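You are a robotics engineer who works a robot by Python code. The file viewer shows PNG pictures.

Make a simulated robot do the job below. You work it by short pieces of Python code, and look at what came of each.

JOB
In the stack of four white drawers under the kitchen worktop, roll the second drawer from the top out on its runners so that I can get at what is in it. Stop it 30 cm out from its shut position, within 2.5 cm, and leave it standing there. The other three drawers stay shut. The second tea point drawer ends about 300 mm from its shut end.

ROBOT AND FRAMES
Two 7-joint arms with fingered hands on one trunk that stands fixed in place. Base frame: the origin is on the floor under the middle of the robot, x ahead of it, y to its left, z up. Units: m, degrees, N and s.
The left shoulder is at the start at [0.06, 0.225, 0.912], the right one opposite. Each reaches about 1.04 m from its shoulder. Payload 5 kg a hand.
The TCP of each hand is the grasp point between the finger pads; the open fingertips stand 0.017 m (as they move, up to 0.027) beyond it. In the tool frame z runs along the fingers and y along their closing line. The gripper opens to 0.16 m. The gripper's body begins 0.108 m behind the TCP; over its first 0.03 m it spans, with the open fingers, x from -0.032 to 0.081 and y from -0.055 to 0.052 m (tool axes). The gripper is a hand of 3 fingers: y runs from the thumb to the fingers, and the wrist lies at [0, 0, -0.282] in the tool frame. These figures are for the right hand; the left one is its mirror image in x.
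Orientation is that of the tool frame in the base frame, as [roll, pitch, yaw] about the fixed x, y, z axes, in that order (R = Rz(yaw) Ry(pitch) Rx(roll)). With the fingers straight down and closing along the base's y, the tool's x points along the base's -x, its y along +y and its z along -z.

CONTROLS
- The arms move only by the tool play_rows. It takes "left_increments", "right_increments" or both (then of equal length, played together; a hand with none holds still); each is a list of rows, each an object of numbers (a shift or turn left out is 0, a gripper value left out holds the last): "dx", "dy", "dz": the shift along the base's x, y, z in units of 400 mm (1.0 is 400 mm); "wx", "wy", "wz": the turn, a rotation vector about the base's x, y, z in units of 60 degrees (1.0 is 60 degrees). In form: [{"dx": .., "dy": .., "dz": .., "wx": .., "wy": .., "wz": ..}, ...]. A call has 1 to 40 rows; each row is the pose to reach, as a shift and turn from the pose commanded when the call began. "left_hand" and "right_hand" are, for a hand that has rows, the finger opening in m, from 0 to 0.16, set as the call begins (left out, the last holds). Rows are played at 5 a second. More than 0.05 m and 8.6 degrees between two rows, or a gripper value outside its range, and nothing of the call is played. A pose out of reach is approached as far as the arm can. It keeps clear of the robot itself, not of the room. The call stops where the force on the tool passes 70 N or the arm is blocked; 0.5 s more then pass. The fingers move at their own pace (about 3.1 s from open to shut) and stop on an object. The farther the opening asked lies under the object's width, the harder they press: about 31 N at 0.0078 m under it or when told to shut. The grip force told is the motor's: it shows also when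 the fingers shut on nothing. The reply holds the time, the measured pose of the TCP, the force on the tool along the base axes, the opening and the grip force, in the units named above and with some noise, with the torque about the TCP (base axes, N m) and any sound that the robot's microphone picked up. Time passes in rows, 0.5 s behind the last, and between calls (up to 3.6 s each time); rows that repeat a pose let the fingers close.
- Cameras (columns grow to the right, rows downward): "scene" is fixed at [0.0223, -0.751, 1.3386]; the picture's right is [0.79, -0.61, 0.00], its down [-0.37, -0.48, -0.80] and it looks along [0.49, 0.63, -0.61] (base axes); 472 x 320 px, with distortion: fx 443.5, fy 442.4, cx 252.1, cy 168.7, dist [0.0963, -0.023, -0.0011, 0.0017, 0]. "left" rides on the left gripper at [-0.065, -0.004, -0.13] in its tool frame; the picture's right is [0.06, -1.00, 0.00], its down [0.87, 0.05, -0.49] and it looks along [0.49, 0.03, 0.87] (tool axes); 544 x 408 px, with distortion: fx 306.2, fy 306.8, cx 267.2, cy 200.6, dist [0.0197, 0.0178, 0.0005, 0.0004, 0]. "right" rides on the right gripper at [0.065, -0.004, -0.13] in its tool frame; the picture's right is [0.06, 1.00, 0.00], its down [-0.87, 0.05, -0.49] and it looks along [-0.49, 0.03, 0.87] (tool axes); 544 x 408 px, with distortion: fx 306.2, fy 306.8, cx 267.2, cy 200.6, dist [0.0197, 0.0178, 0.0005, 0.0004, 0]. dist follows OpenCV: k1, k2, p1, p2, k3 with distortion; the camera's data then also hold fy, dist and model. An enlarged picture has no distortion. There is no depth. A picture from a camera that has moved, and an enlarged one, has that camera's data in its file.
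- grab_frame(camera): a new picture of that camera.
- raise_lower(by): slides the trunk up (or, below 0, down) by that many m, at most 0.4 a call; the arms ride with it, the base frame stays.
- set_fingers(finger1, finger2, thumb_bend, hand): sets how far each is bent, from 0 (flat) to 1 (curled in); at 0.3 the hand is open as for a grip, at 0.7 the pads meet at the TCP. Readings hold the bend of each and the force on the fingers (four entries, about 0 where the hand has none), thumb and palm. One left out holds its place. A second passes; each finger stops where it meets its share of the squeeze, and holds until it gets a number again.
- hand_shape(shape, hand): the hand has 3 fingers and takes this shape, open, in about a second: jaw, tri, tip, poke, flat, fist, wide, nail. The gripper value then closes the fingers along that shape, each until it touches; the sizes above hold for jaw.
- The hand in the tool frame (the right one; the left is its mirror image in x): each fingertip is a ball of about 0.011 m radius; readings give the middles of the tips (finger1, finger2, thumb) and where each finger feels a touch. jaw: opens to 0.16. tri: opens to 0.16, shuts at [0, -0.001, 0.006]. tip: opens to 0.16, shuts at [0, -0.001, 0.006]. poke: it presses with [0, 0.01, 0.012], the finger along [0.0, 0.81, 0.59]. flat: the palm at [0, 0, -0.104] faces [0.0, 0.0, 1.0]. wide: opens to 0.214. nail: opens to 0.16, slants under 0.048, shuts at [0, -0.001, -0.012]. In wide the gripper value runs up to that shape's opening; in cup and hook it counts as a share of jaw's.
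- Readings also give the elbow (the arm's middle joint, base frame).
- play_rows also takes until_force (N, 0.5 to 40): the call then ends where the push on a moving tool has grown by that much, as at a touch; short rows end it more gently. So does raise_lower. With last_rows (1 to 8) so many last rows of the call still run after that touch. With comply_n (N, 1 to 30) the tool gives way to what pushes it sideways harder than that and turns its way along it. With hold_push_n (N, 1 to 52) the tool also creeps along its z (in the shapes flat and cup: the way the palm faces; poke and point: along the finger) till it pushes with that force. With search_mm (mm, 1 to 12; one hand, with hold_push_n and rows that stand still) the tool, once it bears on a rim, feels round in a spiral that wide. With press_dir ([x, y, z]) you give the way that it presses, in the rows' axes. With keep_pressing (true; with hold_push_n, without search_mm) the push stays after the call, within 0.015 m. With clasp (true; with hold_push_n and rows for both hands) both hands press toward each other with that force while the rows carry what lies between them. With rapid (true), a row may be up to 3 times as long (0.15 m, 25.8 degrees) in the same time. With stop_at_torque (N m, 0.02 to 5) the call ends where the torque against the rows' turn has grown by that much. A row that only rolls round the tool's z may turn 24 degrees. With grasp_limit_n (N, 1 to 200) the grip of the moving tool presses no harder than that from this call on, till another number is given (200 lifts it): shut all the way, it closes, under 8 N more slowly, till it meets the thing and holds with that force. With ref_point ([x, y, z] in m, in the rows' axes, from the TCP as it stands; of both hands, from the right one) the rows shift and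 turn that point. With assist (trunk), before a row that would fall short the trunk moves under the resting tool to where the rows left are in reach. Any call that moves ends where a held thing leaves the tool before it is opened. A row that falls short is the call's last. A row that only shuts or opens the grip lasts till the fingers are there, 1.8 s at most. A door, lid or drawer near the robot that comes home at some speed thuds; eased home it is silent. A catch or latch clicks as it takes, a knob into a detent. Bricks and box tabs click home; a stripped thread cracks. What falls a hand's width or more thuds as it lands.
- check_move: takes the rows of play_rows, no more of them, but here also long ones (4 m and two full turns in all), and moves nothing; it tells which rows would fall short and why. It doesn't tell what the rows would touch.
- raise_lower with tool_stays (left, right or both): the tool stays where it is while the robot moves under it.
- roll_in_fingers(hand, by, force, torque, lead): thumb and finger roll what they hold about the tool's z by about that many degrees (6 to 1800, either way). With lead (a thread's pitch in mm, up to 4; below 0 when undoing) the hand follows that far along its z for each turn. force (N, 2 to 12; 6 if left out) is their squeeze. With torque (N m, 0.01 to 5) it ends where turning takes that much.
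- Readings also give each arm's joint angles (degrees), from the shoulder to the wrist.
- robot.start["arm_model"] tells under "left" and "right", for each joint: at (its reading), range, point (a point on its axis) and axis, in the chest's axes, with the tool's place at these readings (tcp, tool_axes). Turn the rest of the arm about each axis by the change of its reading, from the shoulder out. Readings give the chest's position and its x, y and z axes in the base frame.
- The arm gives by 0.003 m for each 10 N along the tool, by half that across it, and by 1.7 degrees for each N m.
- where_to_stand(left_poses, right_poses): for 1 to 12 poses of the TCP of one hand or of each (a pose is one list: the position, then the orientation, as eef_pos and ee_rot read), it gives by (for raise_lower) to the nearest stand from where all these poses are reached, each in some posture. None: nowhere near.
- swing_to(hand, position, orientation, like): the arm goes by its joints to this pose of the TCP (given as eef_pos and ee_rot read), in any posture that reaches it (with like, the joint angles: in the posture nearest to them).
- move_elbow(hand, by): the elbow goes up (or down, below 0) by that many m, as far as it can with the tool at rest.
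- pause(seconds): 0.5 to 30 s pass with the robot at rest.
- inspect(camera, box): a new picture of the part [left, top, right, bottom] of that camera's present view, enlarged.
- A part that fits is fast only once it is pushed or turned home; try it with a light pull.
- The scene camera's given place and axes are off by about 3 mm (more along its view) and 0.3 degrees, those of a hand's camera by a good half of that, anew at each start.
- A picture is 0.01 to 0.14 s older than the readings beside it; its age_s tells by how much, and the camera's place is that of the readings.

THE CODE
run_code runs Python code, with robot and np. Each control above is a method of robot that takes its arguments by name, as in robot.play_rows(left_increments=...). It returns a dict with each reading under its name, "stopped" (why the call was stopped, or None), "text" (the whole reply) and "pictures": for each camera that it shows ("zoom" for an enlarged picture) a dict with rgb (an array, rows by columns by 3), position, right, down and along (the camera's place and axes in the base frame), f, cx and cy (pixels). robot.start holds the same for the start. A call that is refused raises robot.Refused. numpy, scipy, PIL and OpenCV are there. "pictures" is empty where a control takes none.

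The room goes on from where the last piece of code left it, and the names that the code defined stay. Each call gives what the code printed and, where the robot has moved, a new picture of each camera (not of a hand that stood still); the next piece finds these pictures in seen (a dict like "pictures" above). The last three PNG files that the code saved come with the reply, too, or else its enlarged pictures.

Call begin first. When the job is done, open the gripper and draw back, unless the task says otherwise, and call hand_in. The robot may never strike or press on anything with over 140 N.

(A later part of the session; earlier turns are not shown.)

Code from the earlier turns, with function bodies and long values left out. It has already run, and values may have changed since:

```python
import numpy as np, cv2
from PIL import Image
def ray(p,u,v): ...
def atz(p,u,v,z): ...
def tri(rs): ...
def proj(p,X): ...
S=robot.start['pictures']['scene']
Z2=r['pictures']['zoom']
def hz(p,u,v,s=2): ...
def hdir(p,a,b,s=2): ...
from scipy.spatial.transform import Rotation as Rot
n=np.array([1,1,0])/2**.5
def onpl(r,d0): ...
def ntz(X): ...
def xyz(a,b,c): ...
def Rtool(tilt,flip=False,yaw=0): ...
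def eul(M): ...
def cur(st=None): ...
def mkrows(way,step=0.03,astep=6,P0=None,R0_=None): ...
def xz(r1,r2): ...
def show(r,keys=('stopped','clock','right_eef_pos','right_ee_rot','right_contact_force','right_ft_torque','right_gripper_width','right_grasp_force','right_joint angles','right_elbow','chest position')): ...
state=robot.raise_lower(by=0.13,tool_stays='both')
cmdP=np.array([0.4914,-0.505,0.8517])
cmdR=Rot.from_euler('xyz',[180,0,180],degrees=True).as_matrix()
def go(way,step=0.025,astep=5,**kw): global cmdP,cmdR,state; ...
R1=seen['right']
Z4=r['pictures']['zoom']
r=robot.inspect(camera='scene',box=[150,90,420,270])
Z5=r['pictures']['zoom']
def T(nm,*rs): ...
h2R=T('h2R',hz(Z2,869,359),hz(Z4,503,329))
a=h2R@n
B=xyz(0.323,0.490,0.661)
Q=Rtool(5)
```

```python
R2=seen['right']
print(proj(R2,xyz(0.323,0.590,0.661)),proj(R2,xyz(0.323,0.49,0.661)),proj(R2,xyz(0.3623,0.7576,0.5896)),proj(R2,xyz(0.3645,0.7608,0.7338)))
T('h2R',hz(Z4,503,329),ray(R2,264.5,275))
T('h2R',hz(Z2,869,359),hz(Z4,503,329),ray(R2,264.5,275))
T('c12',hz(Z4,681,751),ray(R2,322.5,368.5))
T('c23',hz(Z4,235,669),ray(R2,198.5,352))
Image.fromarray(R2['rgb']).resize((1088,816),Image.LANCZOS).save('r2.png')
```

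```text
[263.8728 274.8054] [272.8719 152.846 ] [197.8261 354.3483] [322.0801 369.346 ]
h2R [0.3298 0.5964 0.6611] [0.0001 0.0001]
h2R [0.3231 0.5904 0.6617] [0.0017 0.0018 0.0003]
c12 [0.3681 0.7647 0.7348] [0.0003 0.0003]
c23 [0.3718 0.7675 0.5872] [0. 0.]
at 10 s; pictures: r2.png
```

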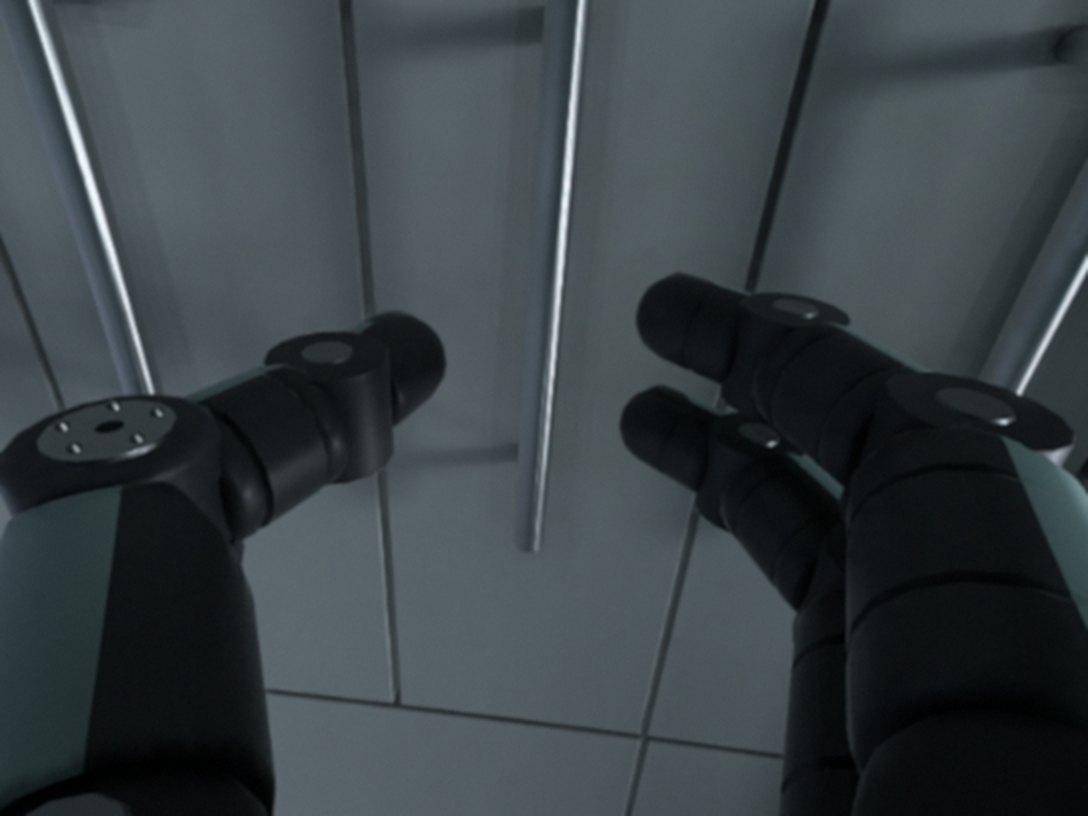

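```python
go([(xyz(0.335,0.490,0.661),Q)],step=0.006,until_force=4)
print(state['right_fingertips'],state['right_finger forces'])
```

```text
stopped None
clock 12.8
right_eef_pos [0.5829, -0.11, 0.6599]
right_ee_rot [95.1, -0.1, 135.1]
right_contact_force [-0.1, -0.4, -0.3]
right_ft_torque [0.01, 0.03, 0.01]
right_gripper_width 0.044
right_grasp_force 0.0
right_joint angles [86.7, 109.0, 55.2, 111.9, 5.1, 6.0, -147.2]
right_elbow [0.1126, -0.5169, 0.774]
chest position [-0.0005, -0.0007, 1.0403]
ntz tcp [0.3344 0.49   0.6599] elbow [-0.2859  0.4451  0.774 ] F ntz [-0.3536  0.2121 -0.3   ]
[[0.0149, 0.033, 0.0063], [-0.0155, 0.0332, 0.0056], [-0.0002, -0.0333, 0.0047]] [0.0, 0.1, 0.0, 0.0, 0.1, 0.1]
at 13 s; pictures: scene, right
```

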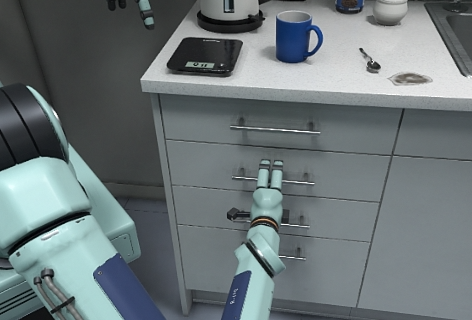

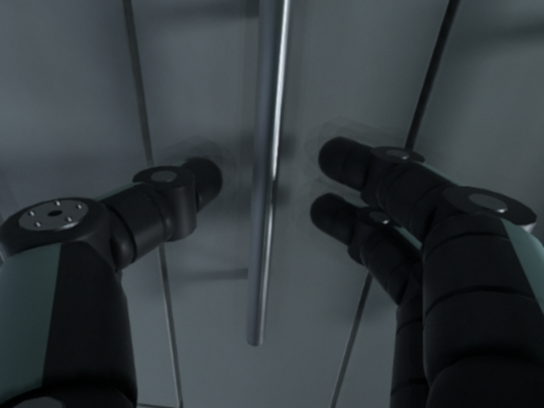

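```python
R3=seen['right']
T('h2R',hz(Z4,503,329),ray(R2,264.5,275),ray(R3,254.5,345))
go([(cmdP,Q)]*8,right_hand=0.0)
print(state['text'])
```

```text
h2R [0.3281 0.5952 0.6604] [0.0006 0.0009 0.0014]
stopped None
clock 16.0
right_eef_pos [0.5855, -0.1059, 0.659]
right_ee_rot [95.1, -0.2, 135.1]
right_contact_force [7.9, 7.7, -2.0]
right_ft_torque [0.05, -0.02, 0.0]
right_gripper_width 0.0001
right_grasp_force 31.0
right_joint angles [86.3, 109.5, 55.3, 111.4, 5.0, 5.8, -147.3]
right_elbow [0.1152, -0.5173, 0.771]
chest position [0.0001, -0.0005, 1.0403]
ntz tcp [0.3391 0.4889 0.659 ] elbow [-0.2843  0.4472  0.771 ] F ntz [11.0309  0.1414 -2.    ]
clock: 16.0
left_eef_pos: [0.4989, 0.3675, 0.9525]
left_ee_rot: [179.9, 0.0, 179.8]
left_contact_force: [-0.9, -0.3, 0.3]
left_mean force: [-0.07, 0.22, -0.08]
left_ft_torque: [-0.03, 0.03, 0.0]
left_gripper_width: 0.1602
left_grasp_force: 0.0
left_shape: jaw
left_bend: [0.3, 0.3, 0.3]
left_finger forces: [0.1, 0.0, 0.0, 0.0, 0.0, 0.1]
left_fingertips: [[-0.0141, 0.0913, 0.0057], [0.0146, 0.0913, 0.0058], [0.0003, -0.0915, 0.0052]]
left_joint angles: [-14.4, 13.4, -26.9, 109.8, -34.2, 64.7, 69.9]
left_elbow: [0.1853, 0.3425, 1.4058]
right_eef_pos: [0.5855, -0.1059, 0.659]
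right_ee_rot: [95.1, -0.2, 135.1]
right_contact_force: [7.9, 7.7, -2.0]
right_mean force: [2.96, 2.62, -0.79]
right_ft_torque: [0.05, -0.02, 0.0]
right_gripper_width: 0.0001
right_grasp_force: 31.0
right_shape: jaw
right_bend: [0.73, 0.73, 0.71]
right_finger forces: [9.6, 9.2, 0.0, 0.1, 24.5, 0.0]
right_fingertips: [[0.0145, 0.0031, 0.0042], [-0.0147, 0.003, 0.0033], [0.0005, -0.0082, 0.0027]]
right_touch: [[0.0127, 0.0014, -0.0044], [-0.0128, 0.0023, -0.0042], [-0.0001, -0.0047, -0.0063]]
right_joint angles: [86.3, 109.5, 55.3, 111.4, 5.0, 5.8, -147.3]
right_elbow: [0.1152, -0.5173, 0.771]
right joints allow a turn about the tool's z of: [360.0, -90.0]
trunk travel left (down, up): [-0.43, 0.16]
chest position: [0.0001, -0.0005, 1.0403]
chest axes: [[1.0, 0.0002, -0.0008], [-0.0002, 1.0, -0.0003], [0.0008, 0.0003, 1.0]]
at 16 s; pictures: scene, right
```

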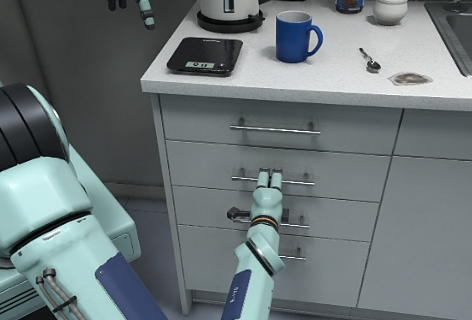

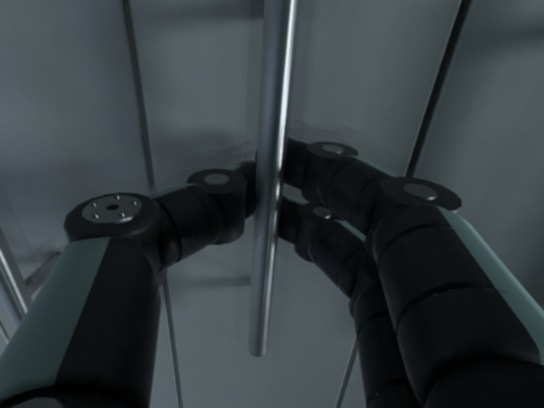

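```python
P_shut=np.array(state['right_eef_pos']); R4=seen['right']
a=np.radians(44.75); m=np.array([np.cos(a),np.sin(a),0])
P0=cmdP.copy(); P0[2]=0.660
go([(P0-0.04*m,Q)]*3,step=0.004,until_force=25)
print(state['right_fingertips'],state.get('right_touch'),state['right_finger forces'],state['text'][-120:], [l for l in state['text'].split('\n') if 'sound' in l or 'heard' in l])
```

```text
stopped None
clock 18.8
right_eef_pos [0.5568, -0.1349, 0.6579]
right_ee_rot [95.1, -0.1, 135.1]
right_contact_force [1.2, 4.1, -2.2]
right_ft_torque [0.04, -0.04, -0.01]
right_gripper_width 0.0001
right_grasp_force 31.0
right_joint angles [91.2, 106.3, 53.4, 113.9, 3.3, 9.5, -147.7]
right_elbow [0.0807, -0.5358, 0.7834]
chest position [-0.0001, -0.0006, 1.0403]
ntz tcp [0.2983 0.4891 0.6579] elbow [-0.3218  0.4359  0.7834] F ntz [ 3.7477 -2.0506 -2.2   ]
[[0.0148, 0.002, 0.0027], [-0.0154, 0.0017, 0.0029], [0.0001, -0.0072, 0.003]] [None, None, [0.0001, -0.0031, -0.0034]] [0.1, 0.1, 0.0, 0.0, 23.9, 0.0] osition: [-0.0001, -0.0006, 1.0403]
chest axes: [[1.0, 0.0001, -0.0005], [-0.0001, 1.0, -0.0001], [0.0005, 0.0001, 1.0]] []
at 19 s; pictures: scene, right
```

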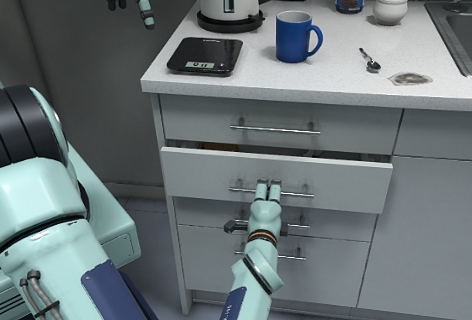

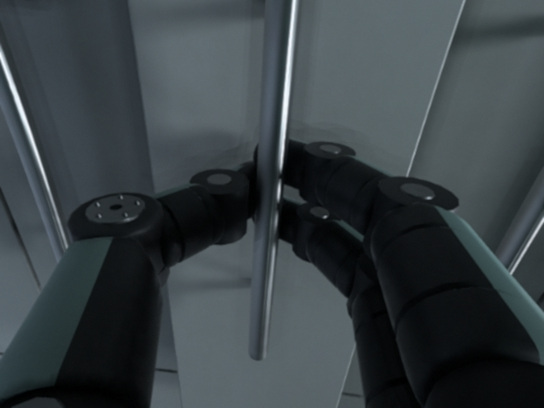

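```python
go([(P0-0.18*m,Q)]*2,step=0.005,until_force=20)
print(state['right_fingertips'],state.get('right_touch'),state['right_finger forces'])
```

```text
stopped None
clock 24.8
right_eef_pos [0.4555, -0.2361, 0.6574]
right_ee_rot [95.1, 0.1, 135.1]
right_contact_force [4.2, 2.1, 0.2]
right_ft_torque [0.05, -0.05, 0.03]
right_gripper_width 0.0001
right_grasp_force 30.9
right_joint angles [106.1, 95.0, 49.0, 117.4, -2.3, 26.9, -152.1]
right_elbow [-0.0219, -0.5651, 0.8493]
chest position [0.0006, 0.0004, 1.0421]
ntz tcp [0.1551 0.489  0.6574] elbow [-0.4151  0.3841  0.8493] F ntz [4.4548 1.4849 0.2   ]
[[0.0148, 0.002, 0.0027], [-0.0154, 0.0017, 0.0029], [-0.0005, -0.0072, 0.0022]] None [0.0, 0.0, 0.0, 0.0, 0.0, 0.0]
at 25 s; pictures: scene, right
```

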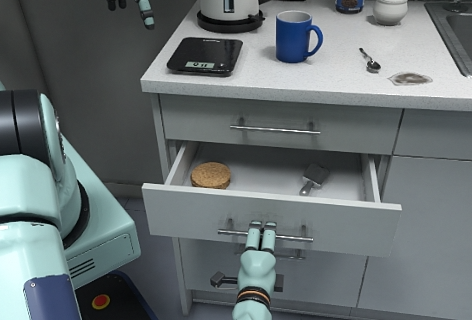

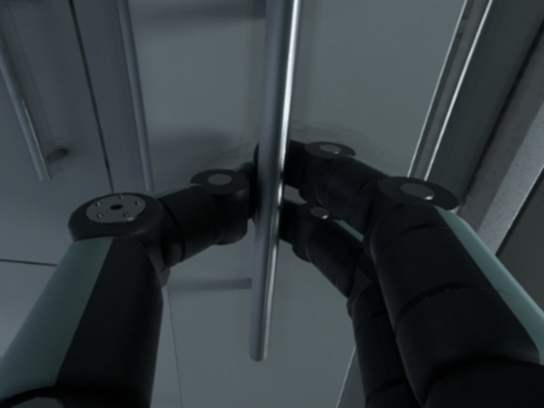

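```python
way=[(P0-0.285*m,Q),(P0-0.289*m,Q),(P0-0.292*m,Q),(P0-0.294*m,Q),(P0-0.295*m,Q),(P0-0.295*m,Q),(P0-0.295*m,Q)]
go(way,step=0.005,until_force=12)
print('travel',(P_shut-np.array(state['right_eef_pos']))@m)
print(state['right_fingertips'],state.get('right_touch'),state['right_finger forces'])
```

```text
stopped None
clock 30.4
right_eef_pos [0.3752, -0.3148, 0.656]
right_ee_rot [95.0, -0.1, 135.2]
right_contact_force [6.2, 2.4, -0.6]
right_ft_torque [0.04, -0.09, 0.01]
right_gripper_width 0.0001
right_grasp_force 30.5
right_joint angles [115.4, 86.2, 47.0, 114.6, -7.0, 45.4, -158.1]
right_elbow [-0.0878, -0.5765, 0.9145]
chest position [0.0, -0.0009, 1.0398]
ntz tcp [0.0427 0.4879 0.656 ] elbow [-0.4697  0.3456  0.9145] F ntz [ 6.0811  2.687  -0.6   ]
travel 0.29642066043242876
[[0.0148, 0.002, 0.0027], [-0.0154, 0.0017, 0.0029], [-0.0005, -0.0072, 0.0022]] None [0.0, 0.0, 0.0, 0.1, 0.0, 0.1]
at 30 s; pictures: scene, right
```

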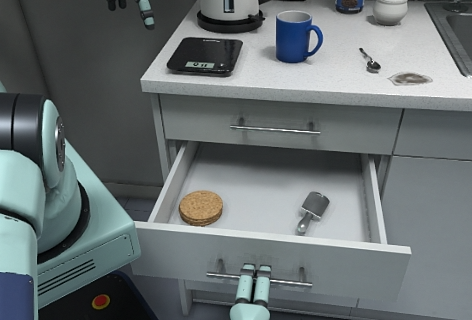

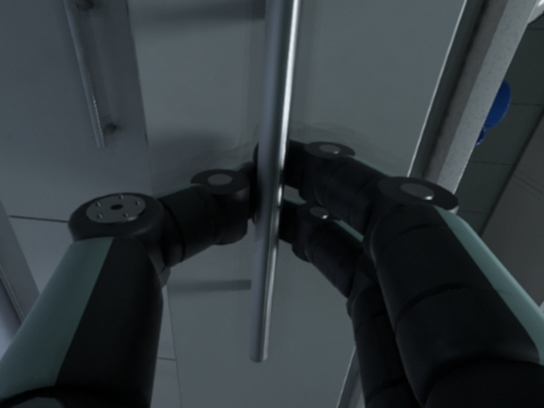

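```python
go([(cmdP,Q)]*9,right_hand=0.05)
print(state['right_fingertips'],state.get('right_touch'),state['right_finger forces'])
```

```text
stopped None
clock 34.4
right_eef_pos [0.3764, -0.3142, 0.6568]
right_ee_rot [95.1, -0.1, 135.2]
right_contact_force [-0.7, 0.6, 0.2]
right_ft_torque [-0.01, 0.03, -0.03]
right_gripper_width 0.0496
right_grasp_force 0.0
right_joint angles [115.2, 86.3, 46.9, 114.5, -7.0, 45.2, -158.1]
right_elbow [-0.0878, -0.5777, 0.9092]
chest position [-0.0004, -0.0008, 1.0398]
ntz tcp [0.044  0.4883 0.6568] elbow [-0.4706  0.3464  0.9092] F ntz [-0.0707 -0.9192  0.2   ]
[[0.0148, 0.0355, 0.006], [-0.0149, 0.0352, 0.0061], [-0.0003, -0.0375, 0.0052]] None [0.1, 0.0, 0.0, 0.0, 0.1, 0.0]
at 34 s; pictures: scene, right
```

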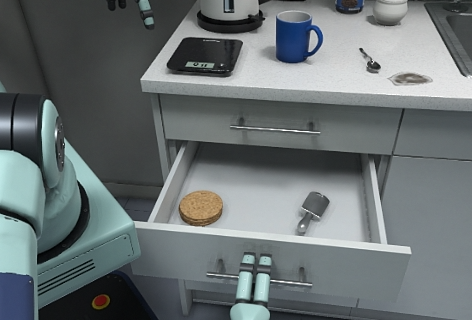

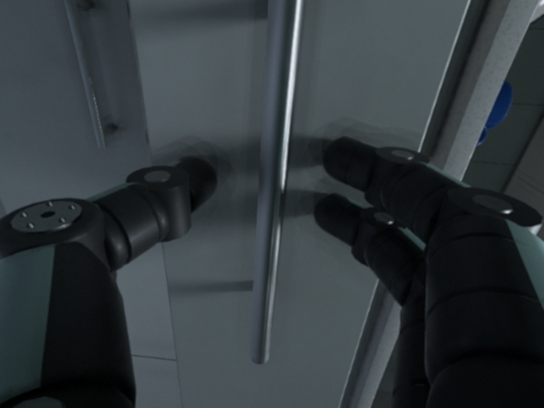

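```python
Pv=np.array([0.5396,-0.1524,0.661])-0.30*m
go([(cmdP-0.045*m,Q),(Pv,Q),(Pv,Q),(Pv,Q)],step=0.008,until_force=5)
R5=robot.grab_frame(camera='right')['pictures']['right']
print(R5['position']-R2['position'],(R5['position']-R2['position'])@m)
Image.fromarray(np.hstack([R2['rgb'],R5['rgb']])).save('cmp.png')
Image.fromarray(R5['rgb']).resize((1088,816),Image.LANCZOS).save('r5.png')
```

```text
stopped None
clock 37.6
right_eef_pos [0.3256, -0.3629, 0.6603]
right_ee_rot [95.1, -0.1, 135.2]
right_contact_force [0.6, 0.1, 0.0]
right_ft_torque [-0.03, -0.01, 0.0]
right_gripper_width 0.0496
right_grasp_force 0.1
right_joint angles [120.2, 82.2, 46.8, 110.8, -11.3, 57.1, -161.2]
right_elbow [-0.1154, -0.5747, 0.9424]
chest position [-0.0004, -0.0007, 1.0398]
ntz tcp [-0.0264  0.4868  0.6603] elbow [-0.488   0.3248  0.9424] F ntz [0.495  0.3536 0.    ]
[-0.2133 -0.212   0.    ] -0.3007336622051121
at 38 s; pictures: scene, right, cmp.png, r5.png
```

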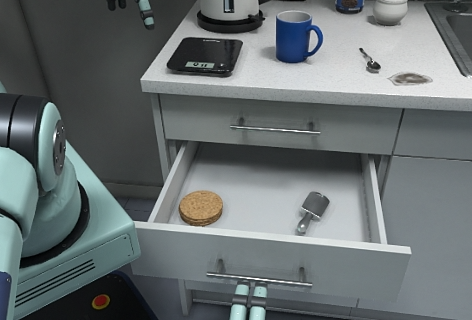

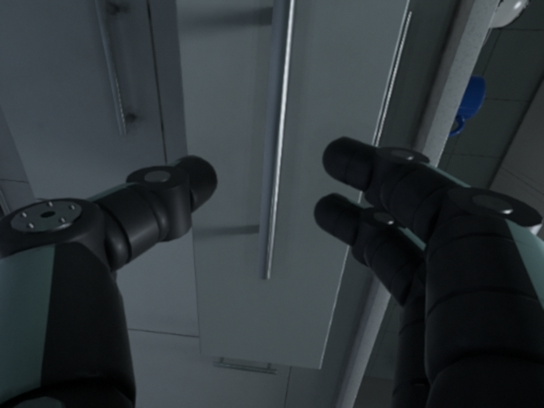

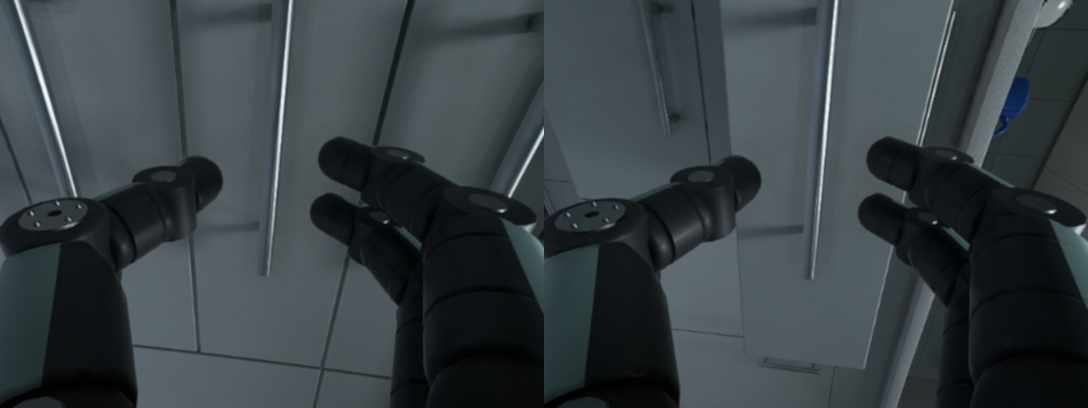

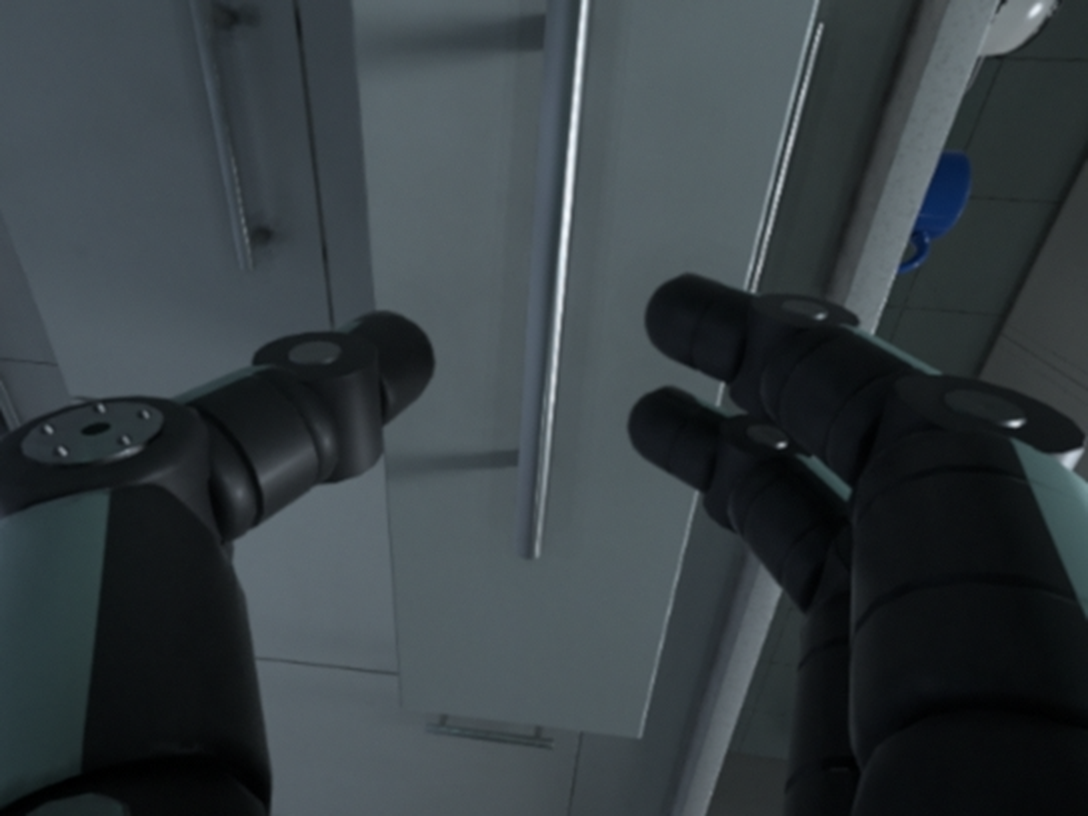

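```python
Qd=Rot.from_euler('xyz',[180,0,180],degrees=True).as_matrix()
way=[(xyz(-0.075,0.50,0.67),Q),(xyz(-0.10,0.62,0.78),Rtool(35)),(xyz(-0.12,0.78,0.88),Qd)]
rows=mkrows(way,0.02,4.5)
c=robot.check_move(right_increments=rows)['text'];print(len(rows),c)
if 'every row' in c:
    go(way,step=0.02,astep=4.5)
    if not state['stopped']:
        go([(cmdP,cmdR)]*10,right_hand=0.16)
```

```text
28 every row is in reach
right fingertips at the last pose, as now bent (base frame): [[0.452, -0.601, 0.874], [0.482, -0.601, 0.874], [0.467, -0.673, 0.875]]
stopped None
clock 43.7
right_eef_pos [0.4688, -0.6346, 0.8777]
right_ee_rot [-179.9, 0.2, -179.9]
right_contact_force [0.4, -0.6, 0.4]
right_ft_torque [0.02, 0.01, 0.02]
right_gripper_width 0.0496
right_grasp_force 0.1
right_joint angles [66.4, 26.8, 36.8, 89.9, -57.2, 72.0, -127.8]
right_elbow [0.1653, -0.5164, 1.3022]
chest position [-0.0004, -0.001, 1.0398]
ntz tcp [-0.1172  0.7802  0.8777] elbow [-0.2483  0.482   1.3022] F ntz [-0.1414  0.7071  0.4   ]
stopped None
clock 47.7
right_eef_pos [0.4686, -0.6344, 0.8781]
right_ee_rot [-179.9, 0.3, 180.0]
right_contact_force [-0.4, 0.3, 0.4]
right_ft_torque [-0.02, 0.01, 0.01]
right_gripper_width 0.16
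right_grasp_force 0.1
right_joint angles [66.5, 26.7, 36.9, 90.0, -57.1, 71.9, -127.8]
right_elbow [0.1667, -0.512, 1.3032]
chest position [-0.0003, -0.0008, 1.0398]
ntz tcp [-0.1172  0.7799  0.8781] elbow [-0.2442  0.4799  1.3032] F ntz [-0.0707 -0.495   0.4   ]
at 48 s; pictures: scene, right
```

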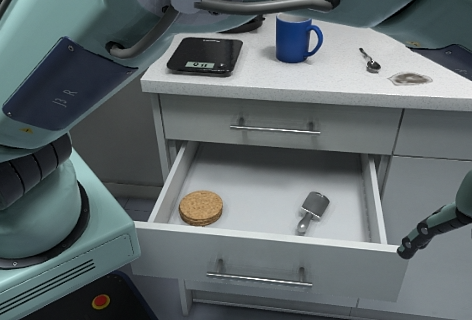

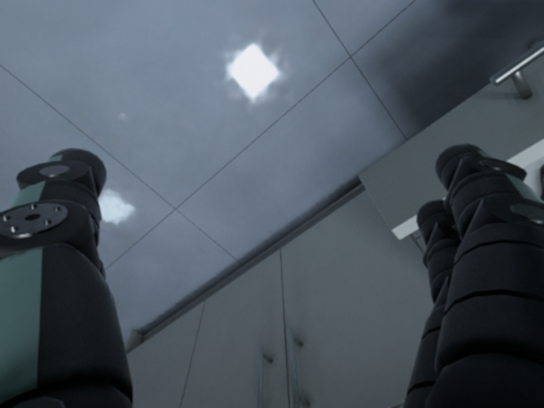

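```python
robot.pause(seconds=5)
S9=robot.grab_frame(camera='scene')['pictures']['scene']
img=np.array(Image.fromarray(S9['rgb']).resize((1416,960),Image.LANCZOS))
zb=0.663
for nm,(u,v) in dict(L=(206.5,274),R=(312.5,285.5)).items(): print(nm,ntz(atz(S9,u,v,zb)))
print('shut',ntz(atz(S,696/3-.33,532/3-.33,zb)),ntz(atz(S,943/3-.33,550/3-.33,zb)))
for d in (0.275,0.30,0.325):
    for tt in (0.3896,0.5891):
        u,v=proj(S9,xyz(0.3227,tt,0.6634)-d*m); cv2.circle(img,(int(u*3+1),int(v*3+1)),4,(255,0,0) if d==0.3 else (255,255,0),1)
Image.fromarray(img).save('fin.png')
print('h4 now',proj(R5,xyz(0.323,0.589,0.395)), 'h4 shut in R1',proj(R1,xyz(0.323,0.589,0.395)))
```

```text
L [0.0243 0.3899 0.663 ]
R [0.0235 0.5907 0.663 ]
shut [0.3256 0.3886 0.663 ] [0.3278 0.5891 0.663 ]
h4 now [122.6209 132.0621] h4 shut in R1 [ 75.998  177.1626]
at 53 s; pictures: scene, fin.png
```

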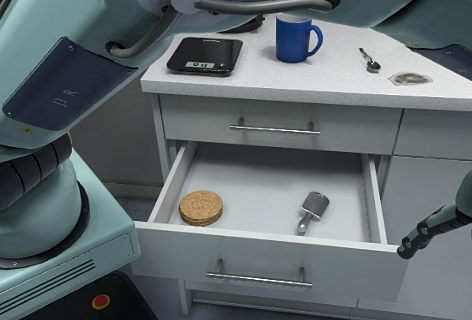

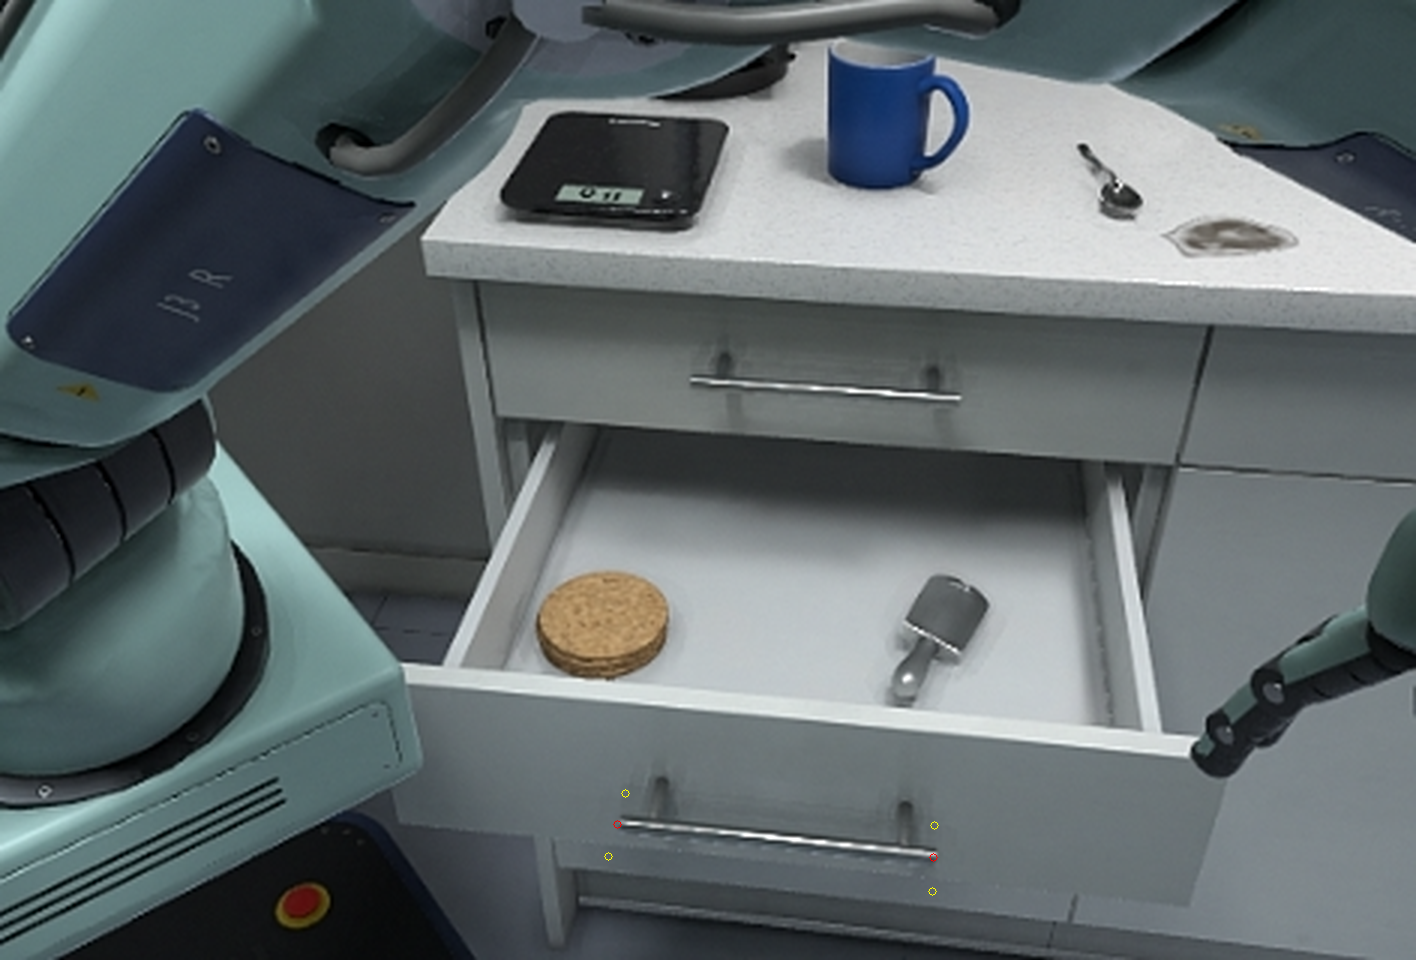

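Request:
hand_in()

```text
Handed in.
```

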